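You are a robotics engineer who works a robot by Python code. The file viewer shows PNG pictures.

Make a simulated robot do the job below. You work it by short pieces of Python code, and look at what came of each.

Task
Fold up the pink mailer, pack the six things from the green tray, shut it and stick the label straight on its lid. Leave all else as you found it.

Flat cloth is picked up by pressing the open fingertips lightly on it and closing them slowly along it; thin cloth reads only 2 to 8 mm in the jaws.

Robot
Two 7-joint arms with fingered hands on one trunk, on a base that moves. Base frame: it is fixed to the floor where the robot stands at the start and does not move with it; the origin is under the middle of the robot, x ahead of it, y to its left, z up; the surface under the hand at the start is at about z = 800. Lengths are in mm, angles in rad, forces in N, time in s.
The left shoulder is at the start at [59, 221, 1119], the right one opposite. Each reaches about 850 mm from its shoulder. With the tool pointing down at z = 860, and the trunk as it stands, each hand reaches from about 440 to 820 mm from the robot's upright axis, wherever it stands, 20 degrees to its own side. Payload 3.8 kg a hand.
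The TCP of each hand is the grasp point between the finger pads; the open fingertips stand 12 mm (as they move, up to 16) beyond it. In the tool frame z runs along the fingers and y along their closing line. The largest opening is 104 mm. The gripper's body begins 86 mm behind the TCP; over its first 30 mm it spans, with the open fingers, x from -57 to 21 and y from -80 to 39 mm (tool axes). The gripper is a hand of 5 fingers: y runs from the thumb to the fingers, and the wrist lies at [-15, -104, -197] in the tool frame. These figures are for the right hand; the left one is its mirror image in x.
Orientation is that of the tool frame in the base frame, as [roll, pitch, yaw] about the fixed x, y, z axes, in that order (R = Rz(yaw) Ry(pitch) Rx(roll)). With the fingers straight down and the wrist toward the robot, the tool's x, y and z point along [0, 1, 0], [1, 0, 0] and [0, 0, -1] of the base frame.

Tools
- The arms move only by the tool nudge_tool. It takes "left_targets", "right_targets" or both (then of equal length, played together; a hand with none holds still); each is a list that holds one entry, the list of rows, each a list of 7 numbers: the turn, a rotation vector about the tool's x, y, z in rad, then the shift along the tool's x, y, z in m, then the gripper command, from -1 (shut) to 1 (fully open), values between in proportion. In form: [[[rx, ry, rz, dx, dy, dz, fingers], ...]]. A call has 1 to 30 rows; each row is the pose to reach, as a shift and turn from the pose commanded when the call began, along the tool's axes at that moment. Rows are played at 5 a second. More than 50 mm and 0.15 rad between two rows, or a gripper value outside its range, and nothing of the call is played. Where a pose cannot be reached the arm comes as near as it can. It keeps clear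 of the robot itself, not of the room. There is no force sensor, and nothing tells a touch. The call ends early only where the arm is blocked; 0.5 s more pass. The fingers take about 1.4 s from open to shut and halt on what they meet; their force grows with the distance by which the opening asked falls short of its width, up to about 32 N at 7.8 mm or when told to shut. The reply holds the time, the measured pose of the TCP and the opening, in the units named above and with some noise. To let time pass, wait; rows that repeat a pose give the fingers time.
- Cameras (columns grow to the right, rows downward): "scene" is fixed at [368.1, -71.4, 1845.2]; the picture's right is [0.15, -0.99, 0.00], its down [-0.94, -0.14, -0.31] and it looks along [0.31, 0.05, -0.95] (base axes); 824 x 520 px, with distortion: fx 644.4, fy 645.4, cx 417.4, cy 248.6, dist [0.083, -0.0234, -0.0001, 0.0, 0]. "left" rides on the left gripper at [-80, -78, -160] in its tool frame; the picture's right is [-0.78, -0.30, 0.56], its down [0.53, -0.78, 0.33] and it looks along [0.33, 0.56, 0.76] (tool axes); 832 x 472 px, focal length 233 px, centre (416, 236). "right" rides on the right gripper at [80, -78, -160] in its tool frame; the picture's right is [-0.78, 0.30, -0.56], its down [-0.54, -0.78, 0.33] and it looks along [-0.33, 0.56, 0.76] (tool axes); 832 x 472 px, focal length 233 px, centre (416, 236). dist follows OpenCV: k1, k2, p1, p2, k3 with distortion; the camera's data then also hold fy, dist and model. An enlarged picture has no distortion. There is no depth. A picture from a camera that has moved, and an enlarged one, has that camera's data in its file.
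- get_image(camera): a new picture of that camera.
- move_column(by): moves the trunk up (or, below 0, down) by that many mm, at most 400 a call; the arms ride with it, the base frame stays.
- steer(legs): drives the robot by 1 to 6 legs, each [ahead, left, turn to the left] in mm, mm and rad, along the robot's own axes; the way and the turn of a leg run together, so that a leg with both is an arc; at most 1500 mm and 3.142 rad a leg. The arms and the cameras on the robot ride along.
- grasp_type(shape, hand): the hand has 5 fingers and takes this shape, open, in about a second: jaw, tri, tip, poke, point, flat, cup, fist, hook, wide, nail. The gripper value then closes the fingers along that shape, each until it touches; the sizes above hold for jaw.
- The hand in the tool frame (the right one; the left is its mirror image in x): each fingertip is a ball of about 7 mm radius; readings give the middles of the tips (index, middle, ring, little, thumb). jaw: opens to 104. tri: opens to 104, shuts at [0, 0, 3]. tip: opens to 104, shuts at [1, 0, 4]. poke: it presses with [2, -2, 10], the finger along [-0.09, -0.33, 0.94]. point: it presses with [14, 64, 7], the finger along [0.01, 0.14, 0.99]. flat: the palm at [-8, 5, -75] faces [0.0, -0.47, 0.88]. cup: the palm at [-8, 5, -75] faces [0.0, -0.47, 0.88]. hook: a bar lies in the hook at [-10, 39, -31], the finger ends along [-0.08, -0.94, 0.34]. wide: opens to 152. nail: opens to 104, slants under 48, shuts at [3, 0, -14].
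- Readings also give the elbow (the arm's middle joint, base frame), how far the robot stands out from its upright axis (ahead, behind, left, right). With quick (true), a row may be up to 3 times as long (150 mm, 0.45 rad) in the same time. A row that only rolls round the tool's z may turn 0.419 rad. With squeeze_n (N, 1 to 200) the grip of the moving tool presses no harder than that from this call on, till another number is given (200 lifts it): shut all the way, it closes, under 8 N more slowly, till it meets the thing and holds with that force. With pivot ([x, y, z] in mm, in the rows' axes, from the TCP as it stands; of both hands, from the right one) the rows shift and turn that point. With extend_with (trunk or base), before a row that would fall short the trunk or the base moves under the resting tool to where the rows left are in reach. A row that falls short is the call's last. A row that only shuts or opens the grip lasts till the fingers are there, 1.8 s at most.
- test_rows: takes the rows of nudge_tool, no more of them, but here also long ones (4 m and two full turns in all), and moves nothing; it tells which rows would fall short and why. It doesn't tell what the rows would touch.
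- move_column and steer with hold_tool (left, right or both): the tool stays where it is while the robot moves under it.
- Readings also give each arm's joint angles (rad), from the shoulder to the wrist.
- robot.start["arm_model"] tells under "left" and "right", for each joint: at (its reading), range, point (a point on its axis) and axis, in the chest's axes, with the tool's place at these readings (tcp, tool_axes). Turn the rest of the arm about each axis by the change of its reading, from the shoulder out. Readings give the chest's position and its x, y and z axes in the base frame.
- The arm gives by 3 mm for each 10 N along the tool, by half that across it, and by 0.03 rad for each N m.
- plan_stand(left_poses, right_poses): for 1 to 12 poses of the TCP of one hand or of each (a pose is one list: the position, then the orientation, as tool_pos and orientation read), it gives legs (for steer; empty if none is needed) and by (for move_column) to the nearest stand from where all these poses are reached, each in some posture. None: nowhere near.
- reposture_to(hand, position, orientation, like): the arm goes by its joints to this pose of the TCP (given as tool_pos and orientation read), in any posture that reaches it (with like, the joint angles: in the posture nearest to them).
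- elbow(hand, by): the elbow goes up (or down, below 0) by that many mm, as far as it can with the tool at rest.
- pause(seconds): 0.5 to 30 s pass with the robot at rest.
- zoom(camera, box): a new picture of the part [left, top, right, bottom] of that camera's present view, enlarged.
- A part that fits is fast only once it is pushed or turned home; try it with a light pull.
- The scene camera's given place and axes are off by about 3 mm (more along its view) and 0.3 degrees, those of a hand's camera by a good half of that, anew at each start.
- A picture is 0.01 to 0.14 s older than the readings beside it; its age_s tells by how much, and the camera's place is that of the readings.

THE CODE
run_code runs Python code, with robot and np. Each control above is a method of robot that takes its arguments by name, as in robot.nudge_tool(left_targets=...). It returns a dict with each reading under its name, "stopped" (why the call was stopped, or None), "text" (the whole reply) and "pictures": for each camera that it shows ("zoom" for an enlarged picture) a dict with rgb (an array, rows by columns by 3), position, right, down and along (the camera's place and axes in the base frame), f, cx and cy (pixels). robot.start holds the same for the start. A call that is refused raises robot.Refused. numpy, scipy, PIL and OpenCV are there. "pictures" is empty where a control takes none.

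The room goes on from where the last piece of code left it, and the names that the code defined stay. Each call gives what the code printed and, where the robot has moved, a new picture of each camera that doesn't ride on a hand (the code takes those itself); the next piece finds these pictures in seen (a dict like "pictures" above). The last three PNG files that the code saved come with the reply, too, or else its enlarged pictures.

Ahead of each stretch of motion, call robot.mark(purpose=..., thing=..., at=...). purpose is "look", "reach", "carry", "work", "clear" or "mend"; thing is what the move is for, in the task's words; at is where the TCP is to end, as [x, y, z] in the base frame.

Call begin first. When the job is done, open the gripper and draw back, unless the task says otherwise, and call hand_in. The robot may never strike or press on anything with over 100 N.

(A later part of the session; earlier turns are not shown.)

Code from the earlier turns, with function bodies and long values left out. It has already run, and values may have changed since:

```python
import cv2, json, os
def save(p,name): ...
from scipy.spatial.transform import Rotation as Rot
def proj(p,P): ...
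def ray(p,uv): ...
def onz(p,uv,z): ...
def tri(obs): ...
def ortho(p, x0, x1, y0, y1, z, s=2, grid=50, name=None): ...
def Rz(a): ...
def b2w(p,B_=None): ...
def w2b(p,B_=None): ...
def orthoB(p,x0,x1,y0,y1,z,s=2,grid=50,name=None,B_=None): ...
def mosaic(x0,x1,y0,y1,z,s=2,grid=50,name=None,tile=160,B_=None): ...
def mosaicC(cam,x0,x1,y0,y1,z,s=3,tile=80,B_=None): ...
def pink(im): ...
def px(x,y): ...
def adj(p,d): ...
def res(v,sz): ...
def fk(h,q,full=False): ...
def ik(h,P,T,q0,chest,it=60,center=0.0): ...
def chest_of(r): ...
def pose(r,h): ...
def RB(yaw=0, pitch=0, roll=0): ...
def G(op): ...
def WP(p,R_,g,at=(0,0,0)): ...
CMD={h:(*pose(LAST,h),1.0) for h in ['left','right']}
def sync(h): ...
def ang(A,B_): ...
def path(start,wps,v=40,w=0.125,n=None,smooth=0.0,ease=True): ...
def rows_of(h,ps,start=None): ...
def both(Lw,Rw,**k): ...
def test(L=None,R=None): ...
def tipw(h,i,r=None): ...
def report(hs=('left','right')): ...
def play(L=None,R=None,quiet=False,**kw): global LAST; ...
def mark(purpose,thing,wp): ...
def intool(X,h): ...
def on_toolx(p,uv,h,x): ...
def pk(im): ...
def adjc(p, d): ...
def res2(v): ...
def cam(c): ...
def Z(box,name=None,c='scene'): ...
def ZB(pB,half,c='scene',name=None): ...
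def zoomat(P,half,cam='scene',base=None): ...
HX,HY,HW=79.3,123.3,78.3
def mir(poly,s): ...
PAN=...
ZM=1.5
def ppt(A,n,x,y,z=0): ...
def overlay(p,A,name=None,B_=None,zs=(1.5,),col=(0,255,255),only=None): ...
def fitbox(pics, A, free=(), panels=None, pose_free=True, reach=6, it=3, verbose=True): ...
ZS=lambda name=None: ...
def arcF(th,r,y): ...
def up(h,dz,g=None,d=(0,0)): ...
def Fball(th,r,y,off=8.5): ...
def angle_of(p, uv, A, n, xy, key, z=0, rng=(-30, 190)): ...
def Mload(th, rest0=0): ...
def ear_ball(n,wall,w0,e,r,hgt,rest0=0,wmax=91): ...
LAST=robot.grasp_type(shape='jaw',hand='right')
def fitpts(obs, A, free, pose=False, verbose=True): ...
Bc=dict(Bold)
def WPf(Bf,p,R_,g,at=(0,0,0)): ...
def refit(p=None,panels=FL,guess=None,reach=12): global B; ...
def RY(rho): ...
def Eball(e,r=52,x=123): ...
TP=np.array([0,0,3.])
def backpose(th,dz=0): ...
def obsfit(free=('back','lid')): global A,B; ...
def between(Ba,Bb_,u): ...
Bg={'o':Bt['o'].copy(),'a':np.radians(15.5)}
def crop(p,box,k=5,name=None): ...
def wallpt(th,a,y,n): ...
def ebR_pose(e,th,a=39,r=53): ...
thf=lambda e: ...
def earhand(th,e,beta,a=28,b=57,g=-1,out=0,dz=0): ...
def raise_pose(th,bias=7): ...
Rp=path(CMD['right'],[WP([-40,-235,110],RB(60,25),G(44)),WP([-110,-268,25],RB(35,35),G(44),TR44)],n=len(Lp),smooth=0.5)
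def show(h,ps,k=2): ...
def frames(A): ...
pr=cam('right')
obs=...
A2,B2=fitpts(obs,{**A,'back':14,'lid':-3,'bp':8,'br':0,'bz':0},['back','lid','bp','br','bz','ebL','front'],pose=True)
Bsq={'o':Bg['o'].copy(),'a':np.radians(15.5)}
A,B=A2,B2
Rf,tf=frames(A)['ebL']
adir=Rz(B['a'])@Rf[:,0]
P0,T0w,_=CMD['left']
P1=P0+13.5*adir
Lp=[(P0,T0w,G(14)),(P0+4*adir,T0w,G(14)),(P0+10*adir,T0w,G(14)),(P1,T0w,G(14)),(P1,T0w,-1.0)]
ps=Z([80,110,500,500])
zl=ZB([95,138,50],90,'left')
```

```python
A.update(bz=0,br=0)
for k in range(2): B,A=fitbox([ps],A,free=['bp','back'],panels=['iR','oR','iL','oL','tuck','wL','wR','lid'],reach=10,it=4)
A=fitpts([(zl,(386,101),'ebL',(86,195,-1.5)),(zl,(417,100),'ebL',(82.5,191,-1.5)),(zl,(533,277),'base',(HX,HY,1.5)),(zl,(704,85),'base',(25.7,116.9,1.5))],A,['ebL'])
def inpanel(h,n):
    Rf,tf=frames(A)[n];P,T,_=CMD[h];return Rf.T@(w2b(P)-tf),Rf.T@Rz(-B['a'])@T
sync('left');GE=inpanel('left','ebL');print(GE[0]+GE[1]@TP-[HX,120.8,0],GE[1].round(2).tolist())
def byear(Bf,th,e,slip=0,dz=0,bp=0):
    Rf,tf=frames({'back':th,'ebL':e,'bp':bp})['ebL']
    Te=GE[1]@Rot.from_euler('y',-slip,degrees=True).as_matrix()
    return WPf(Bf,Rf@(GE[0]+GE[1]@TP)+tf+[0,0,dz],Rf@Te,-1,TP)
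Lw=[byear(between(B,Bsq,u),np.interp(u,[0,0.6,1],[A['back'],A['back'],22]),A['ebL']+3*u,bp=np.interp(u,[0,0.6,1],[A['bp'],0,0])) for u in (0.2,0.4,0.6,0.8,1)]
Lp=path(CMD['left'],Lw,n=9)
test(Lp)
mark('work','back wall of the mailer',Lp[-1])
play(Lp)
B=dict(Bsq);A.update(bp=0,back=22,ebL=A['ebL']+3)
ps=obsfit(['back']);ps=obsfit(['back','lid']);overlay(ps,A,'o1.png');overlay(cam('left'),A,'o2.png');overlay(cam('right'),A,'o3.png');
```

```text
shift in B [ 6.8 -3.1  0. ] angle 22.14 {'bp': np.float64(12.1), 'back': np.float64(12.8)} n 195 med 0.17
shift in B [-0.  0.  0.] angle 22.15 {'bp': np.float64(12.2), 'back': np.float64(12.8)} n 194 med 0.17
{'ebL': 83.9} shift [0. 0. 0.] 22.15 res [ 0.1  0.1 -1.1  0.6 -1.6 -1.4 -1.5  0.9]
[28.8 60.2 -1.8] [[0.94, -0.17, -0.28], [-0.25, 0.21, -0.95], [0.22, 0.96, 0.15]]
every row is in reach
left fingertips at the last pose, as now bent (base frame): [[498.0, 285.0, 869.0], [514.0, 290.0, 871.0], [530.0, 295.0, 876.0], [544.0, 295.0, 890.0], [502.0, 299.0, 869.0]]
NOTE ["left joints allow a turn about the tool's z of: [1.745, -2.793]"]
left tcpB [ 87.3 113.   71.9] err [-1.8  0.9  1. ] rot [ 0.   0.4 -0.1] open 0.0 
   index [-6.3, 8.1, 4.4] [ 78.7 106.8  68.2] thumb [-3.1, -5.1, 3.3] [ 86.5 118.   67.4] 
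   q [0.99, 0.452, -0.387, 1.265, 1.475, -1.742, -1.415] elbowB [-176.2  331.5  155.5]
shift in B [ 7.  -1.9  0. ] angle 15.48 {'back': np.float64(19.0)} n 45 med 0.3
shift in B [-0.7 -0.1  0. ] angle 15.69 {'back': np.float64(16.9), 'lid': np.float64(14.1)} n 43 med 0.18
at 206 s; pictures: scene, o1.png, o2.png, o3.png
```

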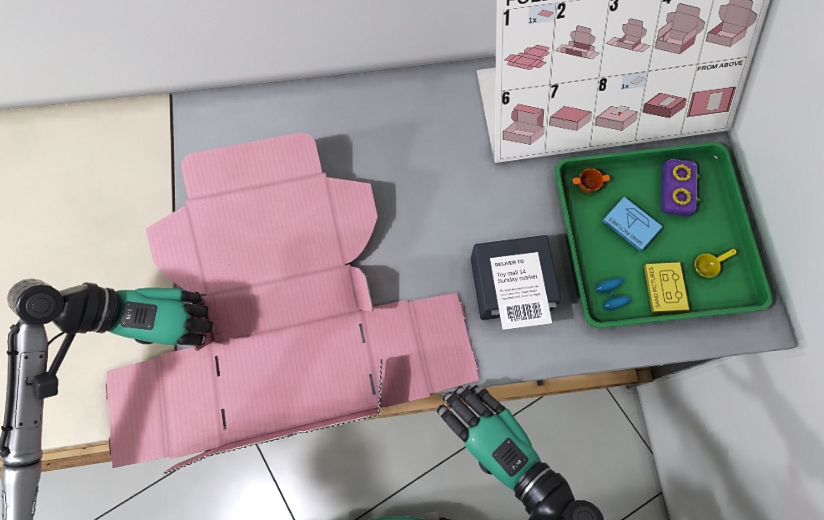

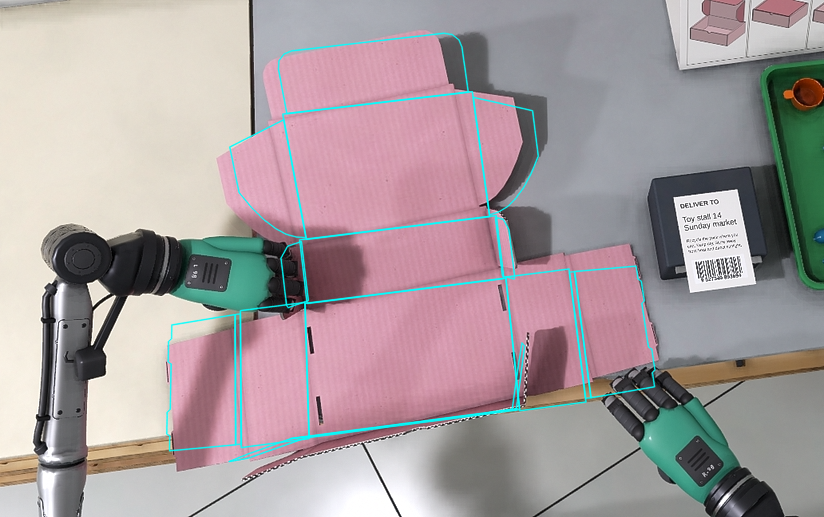

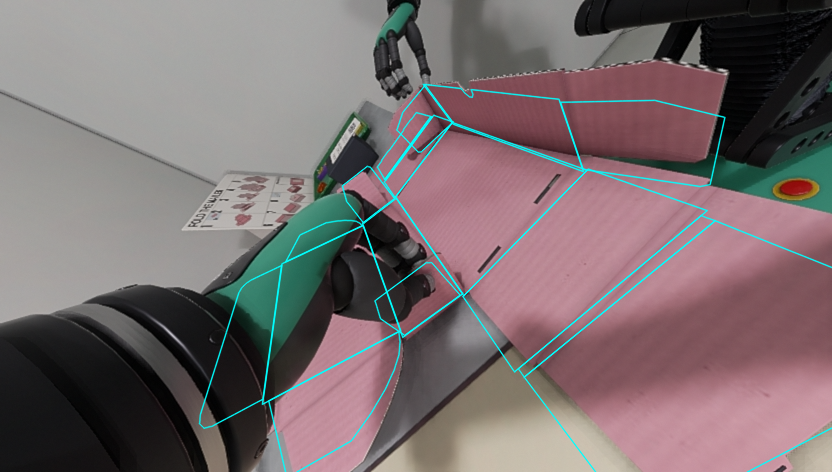

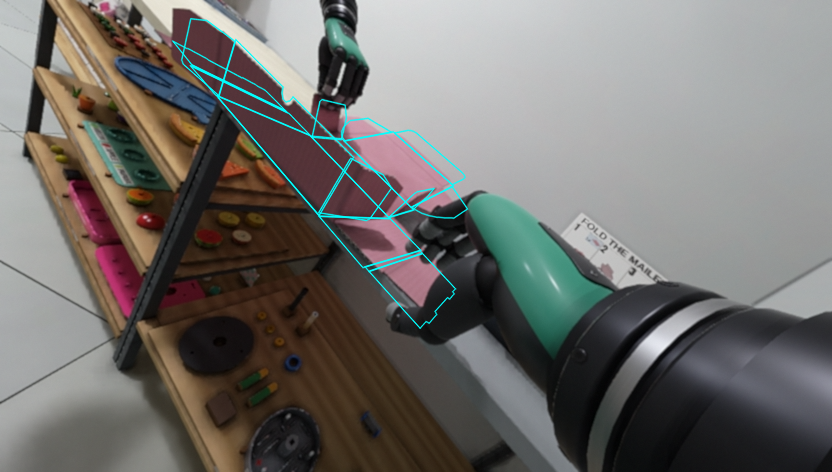

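```python
def maskscore(p,A,B_,small=None):
    im=p['rgb'];pm=pink(im)>0.125;f=im.astype(float)
    bg=(~pm)&(f.mean(-1)>85)&~((f[...,1]-f[...,0])>25)
    M=np.zeros(im.shape[:2],np.uint8);F=frames(A)
    for n,(par,h,d,poly) in PAN.items():
        P=np.array([[x,y,0] for x,y in poly])@F[n][0].T+F[n][1];W=b2w(P,B_)
        if ((W-p['position'])@p['along']).min()<20: continue
        cv2.fillPoly(M,[(proj(p,W)*8).astype(np.int32)],1,cv2.LINE_8,3)
    return M,pm,bg
def coarse(p,free=(),pose=True,step=None):
    global A,B
    from scipy.optimize import minimize
    M,pm,bg=maskscore(p,A,B)
    def mk(v):
        Aq=dict(A);Aq.update({k:A.get(k,0)+v[3+i]/2 for i,k in enumerate(free)})
        return Aq,({'o':B['o']+np.r_[v[0],v[1],0],'a':B['a']+v[2]/200} if pose else B)
    def cost(v):
        Aq,Bq=mk(v);M=np.zeros(pm.shape,np.uint8);F=frames(Aq)
        for n,(par,h,d,poly) in PAN.items():
            P=np.array([[x,y,0] for x,y in poly])@F[n][0].T+F[n][1]
            cv2.fillPoly(M,[(proj(p,b2w(P,Bq))*8).astype(np.int32)],1,cv2.LINE_8,3)
        M=M>0;return (pm&~M).sum()+(bg&M).sum()
    n=3+len(free);v=np.zeros(n)
    for s_ in (12,3):
        r=minimize(cost,v,method='Nelder-Mead',options=dict(initial_simplex=np.vstack([v,v+s_*np.eye(n)]),xatol=0.2,fatol=3,maxfev=500));v=r.x
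    A,Bq=mk(v);print('coarse',r.fun,'shift',(Bq['o']-B['o'])@Rz(B['a']),round(np.degrees(Bq['a']),2),{k:round(float(A[k]),1) for k in free});B=Bq
A.update(back=20,lid=-2,front=79,ebL=85)
ps=Z([80,110,500,500]);coarse(ps,['back','lid'])
ps=obsfit(['back','lid']);overlay(ps,A,'o1.png');overlay(cam('left'),A,'o2.png');report()
print('edge x at y=-250,0,250:',[round(w2b(b2w([-215.5,y,0],Bc))[0],1) for y in (-250,0,250)])
```

```text
coarse 14749.0 shift [ 3.  -3.9  0. ] 20.86 {'back': 24.0, 'lid': -2.4}
shift in B [ 1.2 -1.6  0. ] angle 21.03 {'back': np.float64(31.2), 'lid': np.float64(-12.6)} n 177 med 0.3
left tcpB [ 83.3 127.   71.9] err [-1.8  0.8  1. ] rot [-0.   0.4 -0.1] open 0.0 
   index [-6.3, 8.1, 4.4] [ 74.9 120.7  68.2] thumb [-3.1, -5.1, 3.3] [ 82.4 132.   67.4] 
   q [0.99, 0.452, -0.387, 1.265, 1.475, -1.742, -1.415] elbowB [-184.4  340.4  155.5]
right tcpB [-128.8 -230.4   45.8] err [-0.7 -0.1  0.7] rot [0.2 0.1 0.1] open 43.6 
   index [5.8, 29.3, 3.9] [-109.  -212.3   59.4] thumb [0.2, -29.9, 3.2] [-148.5 -241.5   26. ] 
   q [2.009, 1.983, -2.466, 2.403, 2.866, -0.063, -1.894] elbowB [-577.4 -455.6  269.5]
edge x at y=-250,0,250: [np.float64(-81.4), np.float64(-59.9), np.float64(-38.5)]
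at 206 s; pictures: o1.png, o2.png
```

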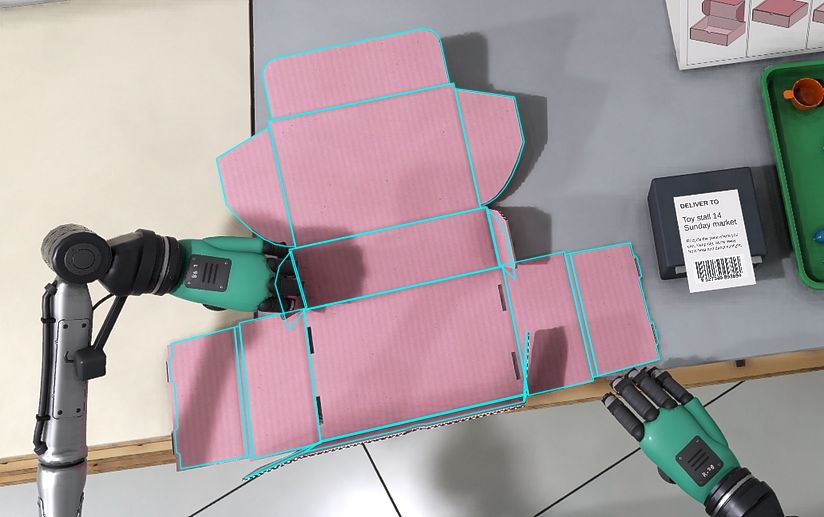

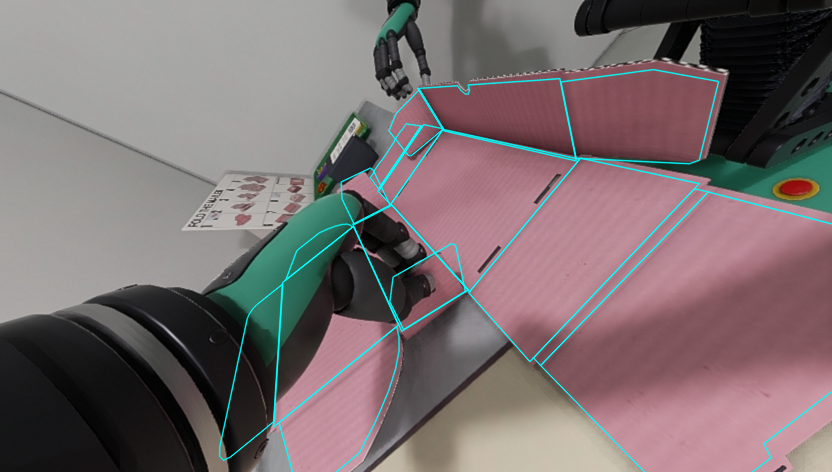

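```python
A.update(back=22,lid=-2)
def rotB(Bf,pB,deg,shift=(0,0)):
    Pw=b2w([pB[0],pB[1],0],Bf);R_=Rz(np.radians(deg));return {'o':R_@(Bf['o']-Pw)+Pw+Rz(Bf['a'])@np.array([shift[0],shift[1],0.]),'a':Bf['a']+np.radians(deg)}
Bn=rotB(B,(79,125),-5.5)
sync('right')
Rw=[WP([-95,-205,100],RB(20,22),G(60)),WP([-12,-75,112],RB(-3,2),1),WP([-3,-58,92],RB(-3,0),1),WP([-3,-58,17],RB(-3,0),1),WPf(Bn,[-11,-58,16],RB(0,0),1)]
Rp=path(CMD['right'],Rw[:4],v=28,smooth=0.35);Rp+=path(Rp[-1],Rw[4:],n=5);Rp+=[WPf(Bn,[-9,-58,10],RB(0,0),1),WPf(Bn,[-9,-58,5],RB(0,0),1)]
test(R=Rp);print(len(Rp))
mark('work','pink mailer',Rp[-1])
play(R=Rp)
B=Bn;ps=Z([80,110,500,500]);coarse(ps,['back'])
B,_=fitbox([ps],A,panels=['iR','oR','iL','oL'])
overlay(ps,A,'o1.png');overlay(cam('left'),A,'o2.png');overlay(cam('right'),A,'o3.png');report(['left'])
```

```text
right hand would fall short: row 3, 4, 5, 6, 7, 8, 9, 10, 11, 12, 13, 14, 15, 16, 17, 18, 19, 20, 21 (row 3: joint 4, 5 at its end (1 is at the shoulder); short by 24.0 mm and 0.105 rad; another posture of the arm reaches the last pose; with extend_with the robot looks for a place from which the rows are in reach)
right fingertips at the last pose, as now bent (base frame): [[491.0, 104.0, 800.0], [496.0, 87.0, 800.0], [500.0, 71.0, 804.0], [506.0, 57.0, 816.0], [436.0, 82.0, 801.0]]
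21
NOTE ['right hand out of reach, approached as far as the arm can: row 3 (row 3: joint 4, 5 at its end (1 is at the shoulder); short by 25.0 mm and 0.105 rad)', "right joints allow a turn about the tool's z of: [0.0, -3.665]"]
right tcpB [-114.1 -219.9   71.3] err [ -88.  -171.1   66.3] rot [  5.3 -28.6  30. ] open 55.9 
   index [4.7, 35.9, 3.6] [ -86.1 -201.5   85.5] thumb [0.2, -35.7, 2.9] [-141.3 -232.3   51.6] 
   q [1.29, 1.803, -1.681, 2.513, 2.882, 0.218, -1.616] elbowB [-526.2 -478.   333.7]
coarse 14467.0 shift [11.1 -5.9  0. ] 20.8 {'back': 22.6}
shift in B [-0.  -1.4  0. ] angle 21.09 {} n 69 med 0.18
left tcpB [ 84.3 127.1  72. ] err [-2.2  0.8  1.1] rot [-0.2  0.1  0. ] open 0.0 
   index [-6.3, 8.1, 4.4] [ 75.9 120.7  68.3] thumb [-0.3, -5.4, 1.6] [ 86.  131.8  69.4] 
   q [0.984, 0.454, -0.384, 1.274, 1.475, -1.738, -1.417] elbowB [-182.7  340.7  154.8]
at 207 s; pictures: scene, o1.png, o2.png, o3.png
```

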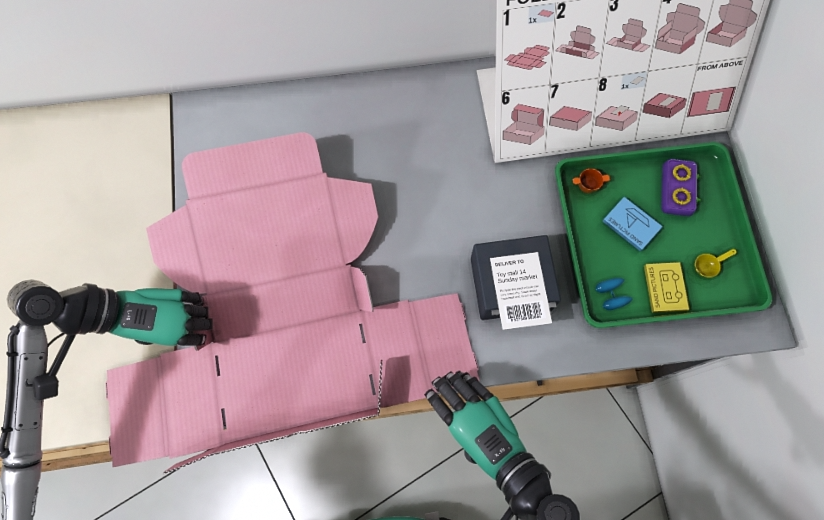

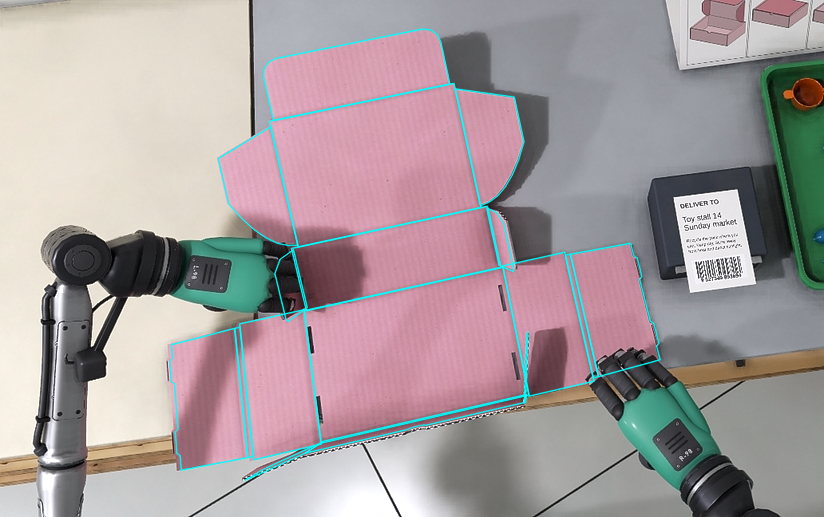

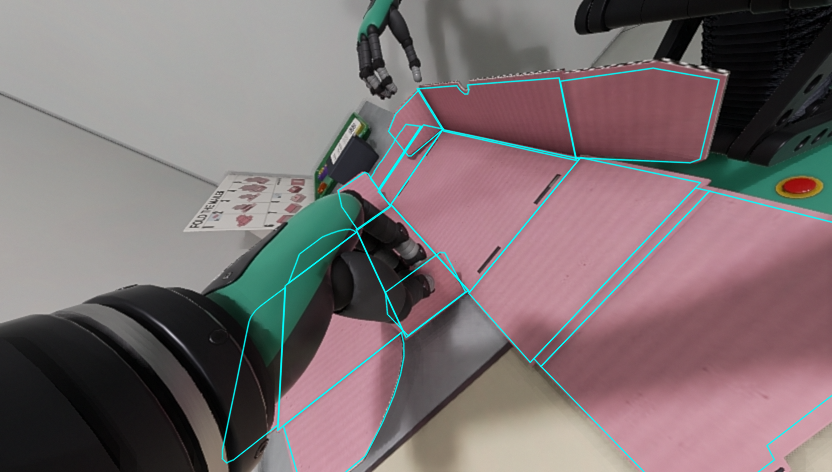

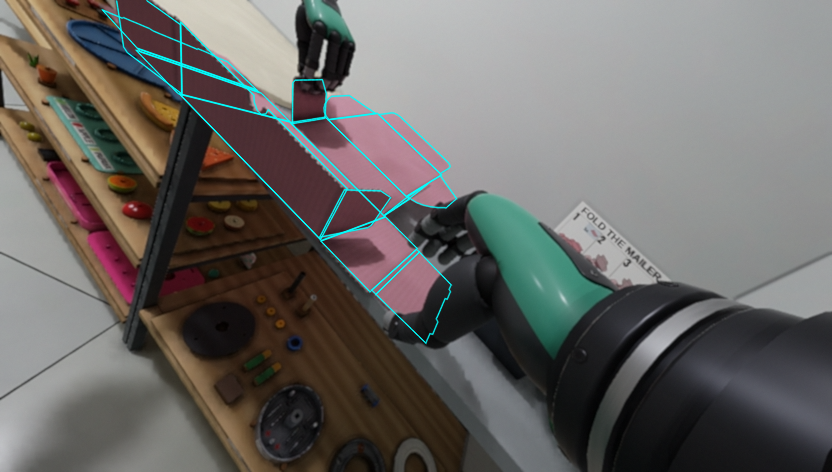

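```python
sync('right');CMD['right']=(*CMD['right'][:2],G(56))
def check(L=None,R=None):
    kw={}
    for h,ps in (('left',L),('right',R)):
        if ps:
            idx=np.unique(np.linspace(0,len(ps)-1,min(30,len(ps))).round().astype(int))
            kw[h+'_targets']=[rows_of(h,[ps[i] for i in idx])]
    t=robot.test_rows(**kw)['text'].split('\n')[0]
    if not t.startswith('every row'): print(t);raise RuntimeError('not in reach')
_play=play
def play(L=None,R=None,nocheck=False,**kw):
    if not nocheck:
        N=max(len(L or []),len(R or []));check(L and L+[L[-1]]*(N-len(L)),R and R+[R[-1]]*(N-len(R)))
    r=_play(L,R,**kw)
    if 'out of reach' in r['text']: raise RuntimeError('fell short')
    return r
ch=chest_of(LAST);q0=np.array(LAST['right_joint angles'])
tg=WP([-25,-95,135],RB(0,3),1)
q1,e1,e2,pts=ik('right',tg[0],tg[1],[1.0,0.7,-1.0,2.1,0.45,-1.5,0.9],ch);print(q1.round(2).tolist(),e1)
for u in np.linspace(0,1,11):
    q=q0+(q1-q0)*u;p_,t_,pts,_=fk('right',q,True);P=ch[1]@p_+ch[0];T=ch[1]@t_
    print(round(u,1),'tcp',w2b(P),'thumb',w2b(P+T@[0,-36,3]),'ring',w2b(P+T@[-28,36,0]),'cam',w2b(P+T@[80,-78,-160]),'elb',w2b(ch[1]@pts[3]+ch[0]))
```

```text
[1.08, 0.66, -0.88, 2.23, 0.62, -1.73, 0.99] 0.23471809129742346
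0.0 tcp [-112.9 -219.4   70.8] thumb [-140.2 -232.1   50.8] ring [ -72.4 -231.4   88. ] cam [-278.3 -209.4  173.8] elb [-523.8 -478.7  331.7]
0.1 tcp [-117.  -151.3   93.2] thumb [-140.2 -167.8   71. ] ring [ -74.9 -154.9  110.3] cam [-280.2 -194.8  191. ] elb [-492.9 -484.6  319.1]
0.2 tcp [-139.1  -99.   102.8] thumb [-158.8 -119.7   80.6] ring [-96.5 -93.1 117.9] cam [-282.  -184.6  204.5] elb [-462.2 -486.6  305.3]
0.3 tcp [-164.8  -67.1   99.9] thumb [-181.5  -92.1   80. ] ring [-123.2  -52.2  111.4] cam [-279.5 -174.9  215.2] elb [-432.2 -484.6  290.5]
0.4 tcp [-181.7  -53.5   88.9] thumb [-196.4  -82.6   73.2] ring [-141.8  -32.4   95.1] cam [-272.1 -161.3  224.2] elb [-403.4 -478.9  274.9]
0.5 tcp [-182.7  -52.7   75.9] thumb [-197.   -84.3   65.8] ring [-143.4  -29.5   76.3] cam [-260.4 -141.2  231.5] elb [-375.9 -469.5  258.8]
0.6 tcp [-166.3  -58.2   67.5] thumb [-182.8  -90.    63. ] ring [-125.6  -37.9   63.2] cam [-244.5 -114.5  237.1] elb [-350.3 -456.5  242.5]
0.7 tcp [-136.1  -65.6   68.3] thumb [-157.5  -94.7   68. ] ring [-92.7 -52.9  62.3] cam [-222.8  -83.8  242.2] elb [-326.7 -440.3  226.3]
0.8 tcp [-98.2 -73.3  80.7] thumb [-126.2  -96.2   81.6] ring [-52.9 -72.3  76.2] cam [-193.   -53.   250.1] elb [-305.4 -421.1  210.4]
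0.9 tcp [-59.3 -82.4 104. ] thumb [-93.  -95.4 102.9] ring [-15.7 -95.6 103.1] cam [-154.9  -27.8  265.2] elb [-286.6 -399.2  195.3]
1.0 tcp [-25.2 -94.9 135.1] thumb [-61.  -94.9 130.2] ring [  10.7 -122.8  137. ] cam [-111.5  -14.9  290.8] elb [-270.4 -374.8  181. ]
at 207 s; pictures: none, as the robot has not moved
```

```python
HP=np.array([[0,-36,3],[-28,36,0],[6,36,3],[-43,40,-19],[80,-78,-160],[-58,0,-80],[0,-60,-70]])
def jpath(h,q0,q1,n=21):
    out=[]
    for u in np.linspace(0,1,n):
        p_,t_=fk(h,q0+(q1-q0)*u);P=ch[1]@p_+ch[0];T=ch[1]@t_;out.append((w2b(P),w2b(P+HP@T.T)))
    return out
best=[]
for x in (-60,-10,40):
  for y in (-230,-170,-110):
    for z in (150,200):
      for yaw,pit in ((0,5),(15,20),(30,30),(0,25)):
        for seed in ([1.0,0.7,-1.0,2.1,0.45,-1.2,0.9],[1.0,1.2,-1.1,2.2,0.9,-0.7,0.4]):
          tg=WP([x,y,z],RB(yaw,pit),1);q1,e1,e2,_=ik('right',tg[0],tg[1],seed,ch)
          if e1>1 or abs(q1[4])>1.6: continue
          J=jpath('right',q0,q1);pts=np.vstack([j[1] for j in J[2:]])
          over=(pts[:,0]>-130)&(pts[:,1]>-175);zm=pts[over,2].min() if over.any() else 999
          L=sum(np.linalg.norm(a[0]-b[0]) for a,b in zip(J,J[1:]))+np.linalg.norm(np.array([x,y,z])-[-3,-58,100])
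          best.append((round(L),round(zm),round(pts[:,2].min()),round(pts[:,0].min()),(x,y,z,yaw,pit),q1.round(2).tolist()))
for b in sorted([b for b in best if b[1]>120])[:8]: print(b)
```

```text
(289, 999, 65, -273, (-60, -230, 150, 30, 30), [0.62, 1.84, -0.71, 2.39, 0.92, -0.07, 0.65])
(294, 999, 65, -274, (-60, -230, 150, 30, 30), [0.87, 1.78, -0.93, 2.39, 1.23, -0.13, 0.3])
(327, 135, 64, -270, (-10, -230, 150, 30, 30), [0.98, 1.56, -0.97, 2.23, 1.33, -0.28, 0.15])
(328, 135, 64, -270, (-10, -230, 150, 30, 30), [0.81, 1.56, -0.79, 2.23, 1.33, -0.29, 0.14])
(373, 125, 63, -266, (40, -230, 150, 30, 30), [1.08, 1.37, -1.0, 2.05, 1.38, -0.38, 0.04])
(377, 126, 64, -266, (40, -230, 150, 30, 30), [0.98, 1.36, -0.9, 2.05, 1.37, -0.4, 0.03])
(382, 143, 69, -269, (-10, -230, 200, 30, 30), [1.09, 1.58, -0.91, 2.24, 1.49, -0.4, 0.09])
(383, 142, 69, -269, (-10, -230, 200, 30, 30), [0.89, 1.58, -0.71, 2.24, 1.49, -0.4, 0.09])
at 207 s; pictures: none, as the robot has not moved
```

```python
def repost(h,wp,like):
    global LAST
    r=robot.reposture_to(hand=h,position=[float(x) for x in wp[0]],orientation=[float(x) for x in Rot.from_matrix(wp[1]).as_euler('xyz')],like=[float(x) for x in like]);LAST=r
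    CMD[h]=(wp[0],wp[1],CMD[h][2]);print(r['stopped']);report([h])
tg=WP([0,-225,160],RB(22,24),1);q1,e1,e2,_=ik('right',tg[0],tg[1],[1.0,1.2,-1.0,2.2,1.0,-0.6,0.4],ch);print(q1.round(2).tolist())
J=jpath('right',q0,q1);pts=np.vstack([j[1] for j in J]);over=(pts[:,0]>-130)&(pts[:,1]>-175);print(pts[over,2].min() if over.any() else None)
assert (not over.any()) or pts[over,2].min()>105
mark('mend','pink mailer',tg)
repost('right',tg,q1)
sync('right')
Bn=rotB(B,(79,125),-5.5)
Rw=[WP([-5,-70,112],RB(-3,2),1),WP([-3,-58,90],RB(-3,0),1),WP([-3,-58,17],RB(-3,0),1),WPf(Bn,[-11,-58,16],RB(0,0),1)]
Rp=path(CMD['right'],Rw[:3],v=28,smooth=0.35);Rp+=path(Rp[-1],Rw[3:],n=5);Rp+=[WPf(Bn,[-9,-58,10],RB(0,0),1),WPf(Bn,[-9,-58,5],RB(0,0),1)]
mark('work','pink mailer',Rp[-1])
play(R=Rp)
B=Bn;ps=Z([80,110,500,500]);coarse(ps,['back'])
B,_=fitbox([ps],A,panels=['iR','oR','iL','oL'])
overlay(ps,A,'o1.png');overlay(cam('left'),A,'o2.png');overlay(cam('right'),A,'o3.png');report(['left'])
```

```text
[1.01, 1.45, -0.88, 2.26, 1.03, -0.59, 0.53]
116.49507900833748
None
right tcpB [   1.2 -224.4  160.4] err [1.2 0.6 0.4] rot [ 0.3 -0.1  0.2] open 55.8 
   index [5.9, 36.3, 4.6] [  31.4 -205.7  171.1] thumb [0.2, -35.7, 2.9] [ -28.  -236.   143.1] 
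   q [0.984, 1.456, -0.859, 2.257, 1.038, -0.583, 0.515] elbowB [-429.9 -485.8  294. ]
NOTE ["right joints allow a turn about the tool's z of: [1.745, -4.014]"]
right tcpB [-26.3 -48.   11.8] err [-0.1  0.8  6.8] rot [-0.3 -1.3 -0.5] open 96.1 
   index [6.4, 58.3, 2.6] [ 32.4 -47.7  10.5] thumb [0.0, -60.4, 0.6] [-86.3 -41.6   9.8] 
   q [1.035, 0.576, -1.225, 2.075, 0.372, -1.588, 1.262] elbowB [-266.4 -347.5  159.5]
coarse 13715.0 shift [-0.2  1.1  0. ] 15.38 {'back': 23.9}
shift in B [-0.2  3.5  0. ] angle 15.33 {} n 94 med 0.46
left tcpB [ 84.  123.4  70.7] err [-2.1  0.5 -0.2] rot [-0.2 -0.  -0. ] open 0.0 
   index [-5.9, 7.0, 4.4] [ 76.9 117.2  66.9] thumb [-0.5, -6.1, 2.4] [ 85.3 128.8  67.2] 
   q [0.983, 0.456, -0.387, 1.271, 1.473, -1.735, -1.422] elbowB [-203.2  309.1  154.8]
at 214 s; pictures: scene, o1.png, o2.png, o3.png
```

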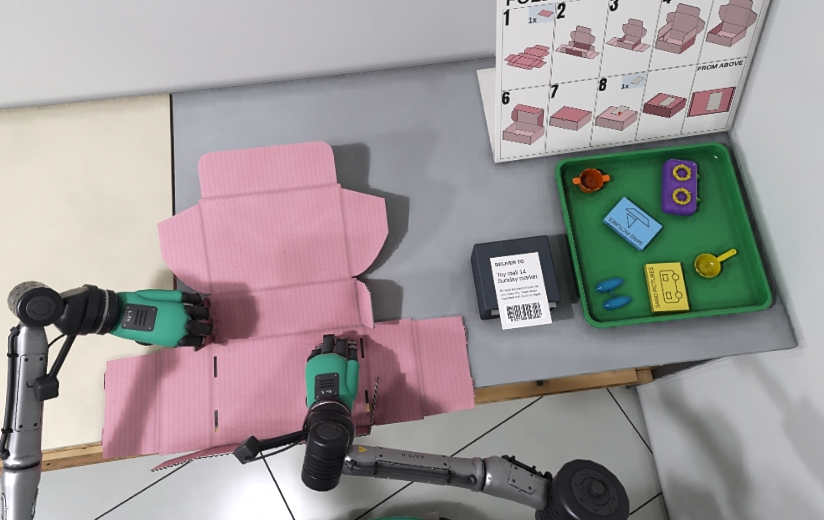

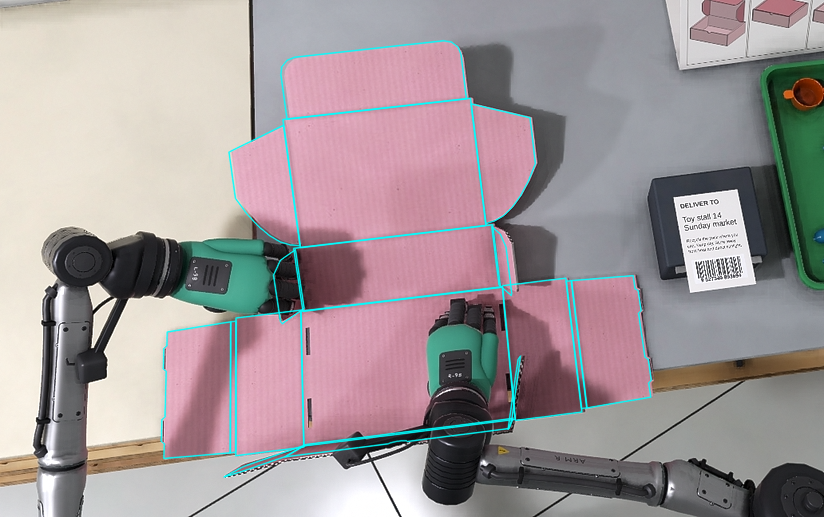

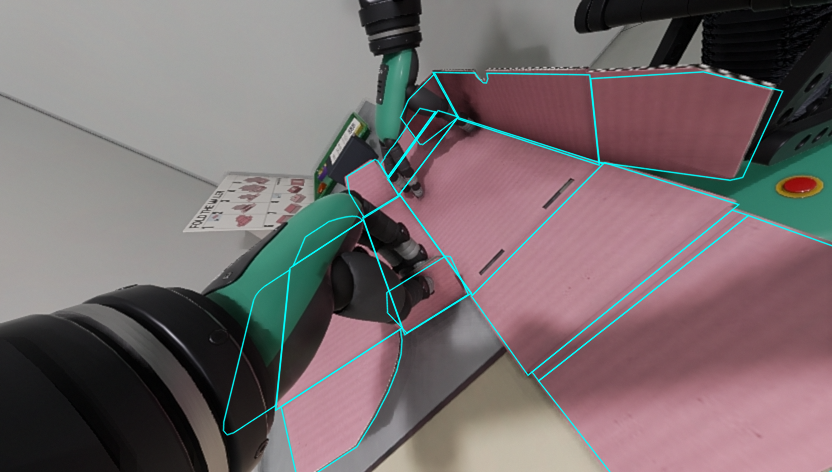

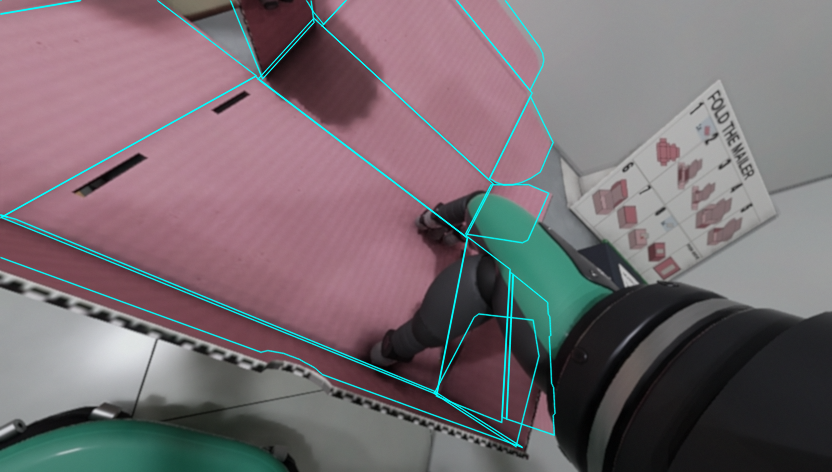

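```python
A.update(back=23,ebL=88,front=74,efL=-18)
sync('left');GE=inpanel('left','ebL');print(GE[0]+GE[1]@TP-[HX,120.8,0],GE[1].round(2).tolist())
def rp(th): return byear(B,th,np.interp(th,[23,60,88],[88,92,118]),slip=np.interp(th,[23,55,88],[0,0,27]),dz=-7*np.clip((th-22)/8,0,1))
Lp=path(CMD['left'],[rp(t) for t in np.linspace(24,88,17)],n=18)
show('left',Lp,4)
mark('work','back wall of the mailer',Lp[-1])
play(Lp)
A.update(back=90,ebL=118)
ps=Z([80,110,500,500]);coarse(ps,['back','lid'])
overlay(ps,A,'o1.png');overlay(cam('left'),A,'o2.png');overlay(cam('right'),A,'o3.png');report(['right'])
```

```text
[30.5 59.1  0.1] [[0.94, -0.17, -0.3], [-0.26, 0.23, -0.94], [0.23, 0.96, 0.17]]
[ 82.5 123.2  68.8] wrist [102.4 259.3 245.4] elb [-209.   312.   152.3] cam [  8.5 248.7 198.7] [0.97, 0.46, -0.38, 1.29, 1.47, -1.72, -1.43] 0.1
[ 64.3 121.4  62.2] wrist [ 34.9 253.1 240.7] elb [-259.5  340.3  121.5] cam [-43.4 242.6 170.9] [0.74, 0.56, -0.32, 1.65, 1.4, -1.53, -1.48] 0.0
[ 45.9 119.5  55.3] wrist [-33.6 245.7 222.1] elb [-317.2  360.7  100.5] cam [-90.  235.7 133.6] [0.48, 0.63, -0.24, 1.94, 1.29, -1.31, -1.57] 0.0
[ 31.6 106.2  42.7] wrist [-81.3 188.4 217.5] elb [-334.3  356.4   90.2] cam [-130.   178.8  124.6] [0.41, 0.63, -0.34, 2.13, 0.87, -1.24, -1.25] 0.0
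[26.6 93.1 29.9] wrist [-111.1  138.9  200.2] elb [-346.1  328.7   69.1] cam [-151.7  119.7  104.9] [0.35, 0.52, -0.43, 2.2, 0.45, -1.25, -0.95] 0.0
[26.4 92.1 28.9] wrist [-113.   135.4  198.6] elb [-347.3  325.8   67.2] cam [-152.7  115.1  103.1] [0.34, 0.51, -0.44, 2.2, 0.42, -1.25, -0.93] 0.1
NOTE ["left joints allow a turn about the tool's z of: [2.269, -1.047]"]
left tcpB [27.2 92.9 35.2] err [0.9 0.8 6.3] rot [ 0.5 -1.1  0.2] open 0.0 
   index [-5.7, 6.9, 3.7] [27.2 87.1 27.4] thumb [0.7, -6.5, 2.2] [27.6 99.8 35.3] 
   q [0.353, 0.522, -0.445, 2.22, 0.407, -1.257, -0.918] elbowB [-342.5  328.8   69.5]
coarse 15449.0 shift [ 0.4 -2.6  0. ] 15.69 {'back': 80.9, 'lid': 0.7}
right tcpB [-10.7 -59.2  13.8] err [-1.6  0.7  8.8] rot [-0.3 -1.4 -0.6] open 94.0 
   index [6.4, 58.3, 2.6] [ 47.7 -53.5  12.6] thumb [-0.1, -55.5, 1.3] [-66.1 -58.6  11.1] 
   q [1.035, 0.574, -1.225, 2.079, 0.368, -1.592, 1.265] elbowB [-220.1 -380.   159.5]
at 221 s; pictures: scene, o1.png, o2.png, o3.png
```

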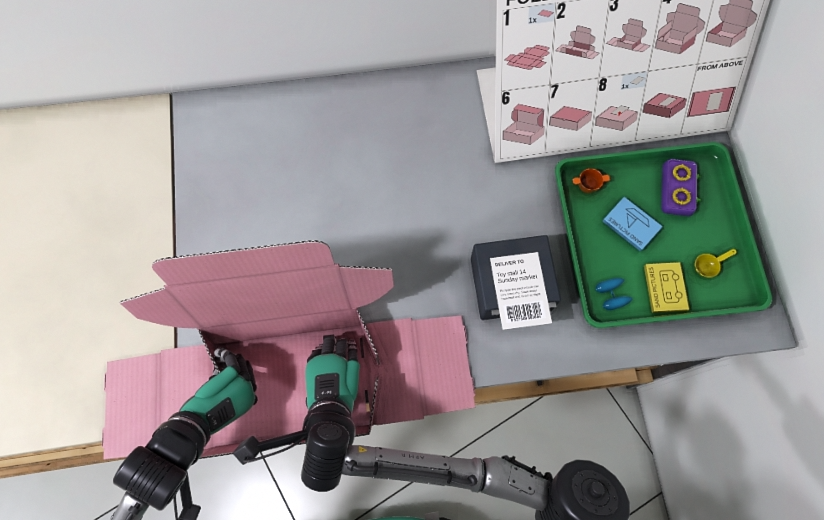

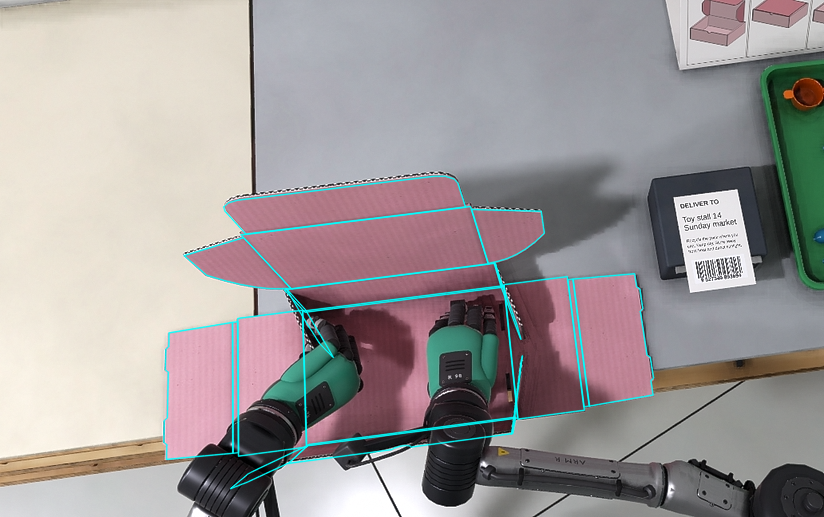

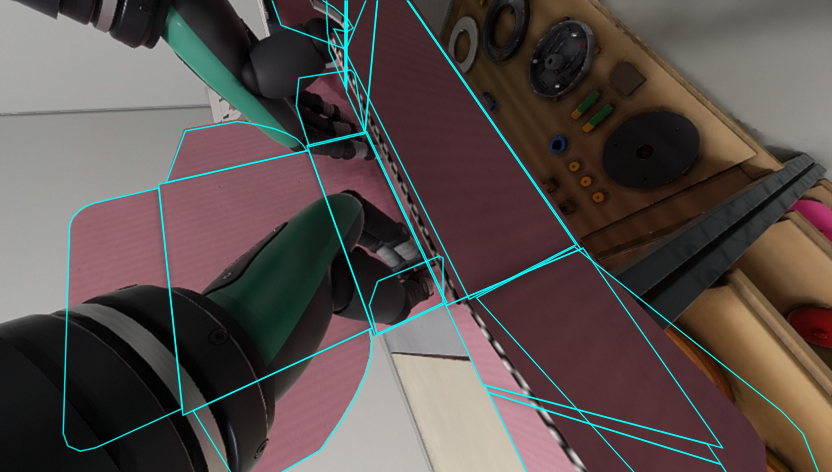

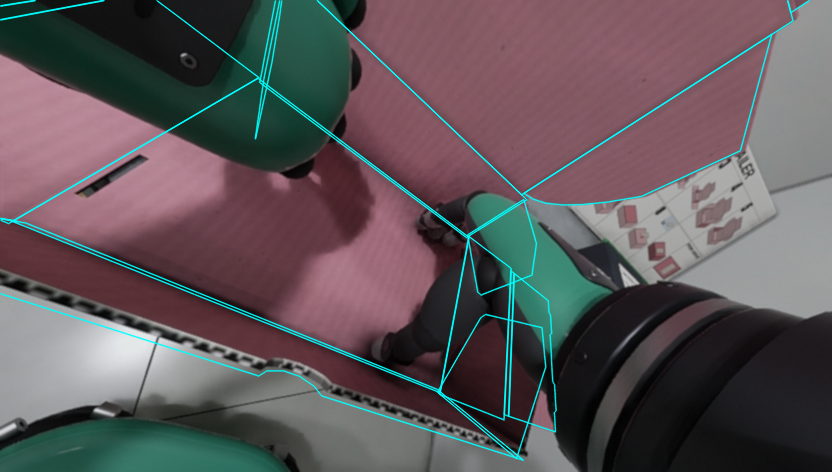

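```python
B,A=fitbox([ps],A,free=['back','lid'],panels=['iR','oR','iL','tuck','wL','wR','lid'],reach=6)
zl=ZB([30,95,30],70,'left');overlay(zl,A,'o1.png',only=['back','ebL','base'])
zs1=ZB([40,100,50],45,'scene');overlay(zs1,A,'o2.png',only=['back','ebL','base'])
zs2=ZB([0,-130,50],70,'scene');overlay(zs2,A,'o3.png',only=['back','ebR','efR','front','base'])
Rf,tf=frames(A)['ebL']
for i,n in ((0,'index'),(1,'middle'),(2,'ring'),(3,'little'),(4,'thumb')): print(n,Rf.T@(w2b(tipw('left',i))-tf)-[HX,120.8,0],w2b(tipw('left',i)))
```

```text
shift in B [-0.4 -0.8  0. ] angle 15.6 {'back': np.float64(82.5), 'lid': np.float64(-2.2)} n 191 med 0.33
index [19.  62.5  1.2] [27.7 90.4 27.4]
middle [31.9 53.1  1.8] [37.8 94.2 39.1]
ring [48.3 45.4  3.2] [47.4 96.6 54.4]
little [67.4 46.2  8.2] [51.5 91.9 73.2]
thumb [ 26.8  57.1 -10.3] [ 28.1 103.1  35.3]
at 225 s; pictures: o1.png, o2.png, o3.png
```

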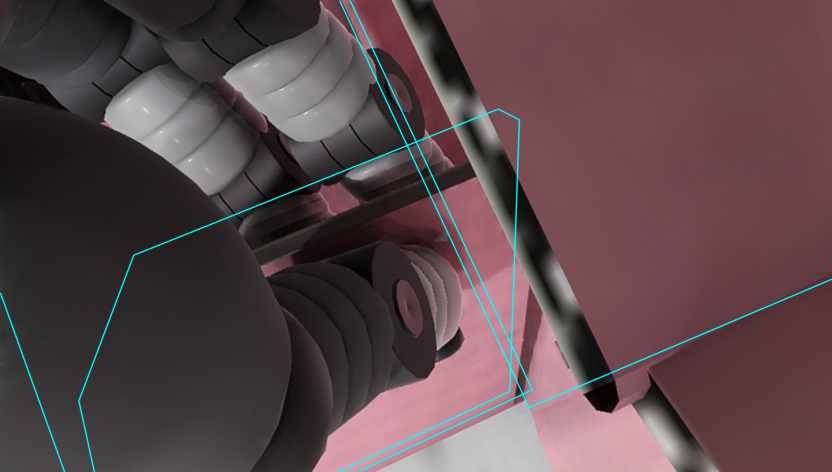

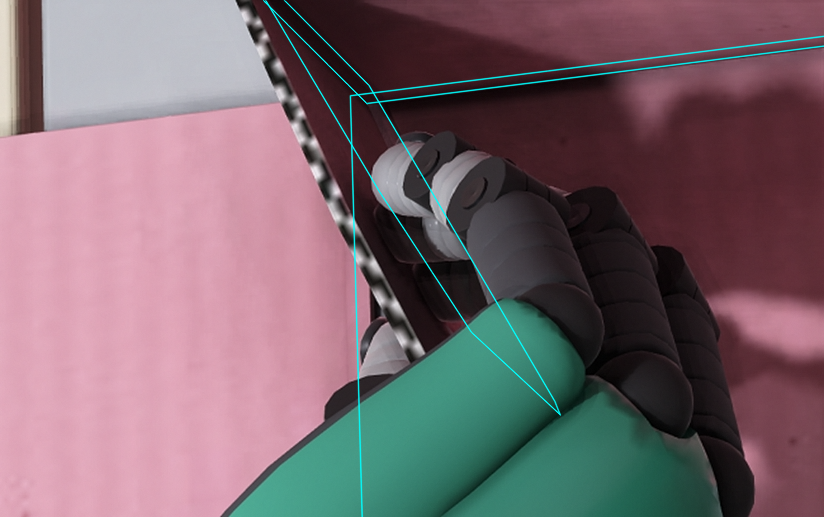

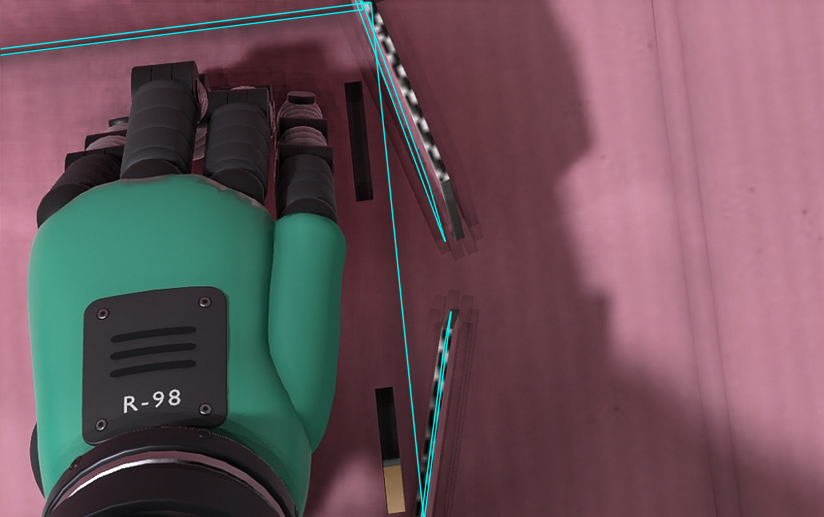

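```python
A['ebL']=113
Lw=[byear(B,88,e,slip=27,dz=dz) for e,dz in ((118,-8),(123,-9.5),(128,-10.5))]
Lp=path(CMD['left'],Lw,n=5)
mark('work','back wall of the mailer',Lp[-1])
play(Lp)
A.update(back=85,ebL=125)
ps=Z([80,110,500,500]);coarse(ps,['back','lid']);B,A=fitbox([ps],A,free=['back','lid'],panels=['iR','oR','iL','tuck','wL','wR','lid'],reach=6)
overlay(ps,A,'o1.png');overlay(ZB([30,95,30],70,'left'),A,'o2.png',only=['back','ebL','base']);overlay(ZB([40,100,50],45,'scene'),A,'o3.png',only=['back','ebL','base'])
print('edge x at y=-270,0,270:',[round(w2b(b2w([-215.5,y,0],Bc))[0],1) for y in (-270,0,270)])
```

```text
NOTE ["left joints allow a turn about the tool's z of: [2.443, -1.047]"]
left tcpB [32.  86.2 32.1] err [-0.2  3.1  6.9] rot [ 0.4 -1.2 -0.3] open 0.0 
   index [-5.7, 6.9, 3.7] [32.9 80.5 24.3] thumb [0.4, -6.5, 1.5] [30.5 92.7 32.5] 
   q [0.379, 0.412, -0.524, 2.185, 0.166, -1.335, -0.757] elbowB [-336.8  300.    57.5]
coarse 15265.0 shift [0.2 0.8 0. ] 15.83 {'back': 86.3, 'lid': -0.5}
shift in B [-0.  -0.8  0. ] angle 15.64 {'back': np.float64(87.2), 'lid': np.float64(-2.3)} n 197 med 0.36
edge x at y=-270,0,270: [np.float64(-44.1), np.float64(-46.3), np.float64(-48.5)]
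at 229 s; pictures: scene, o1.png, o2.png, o3.png
```

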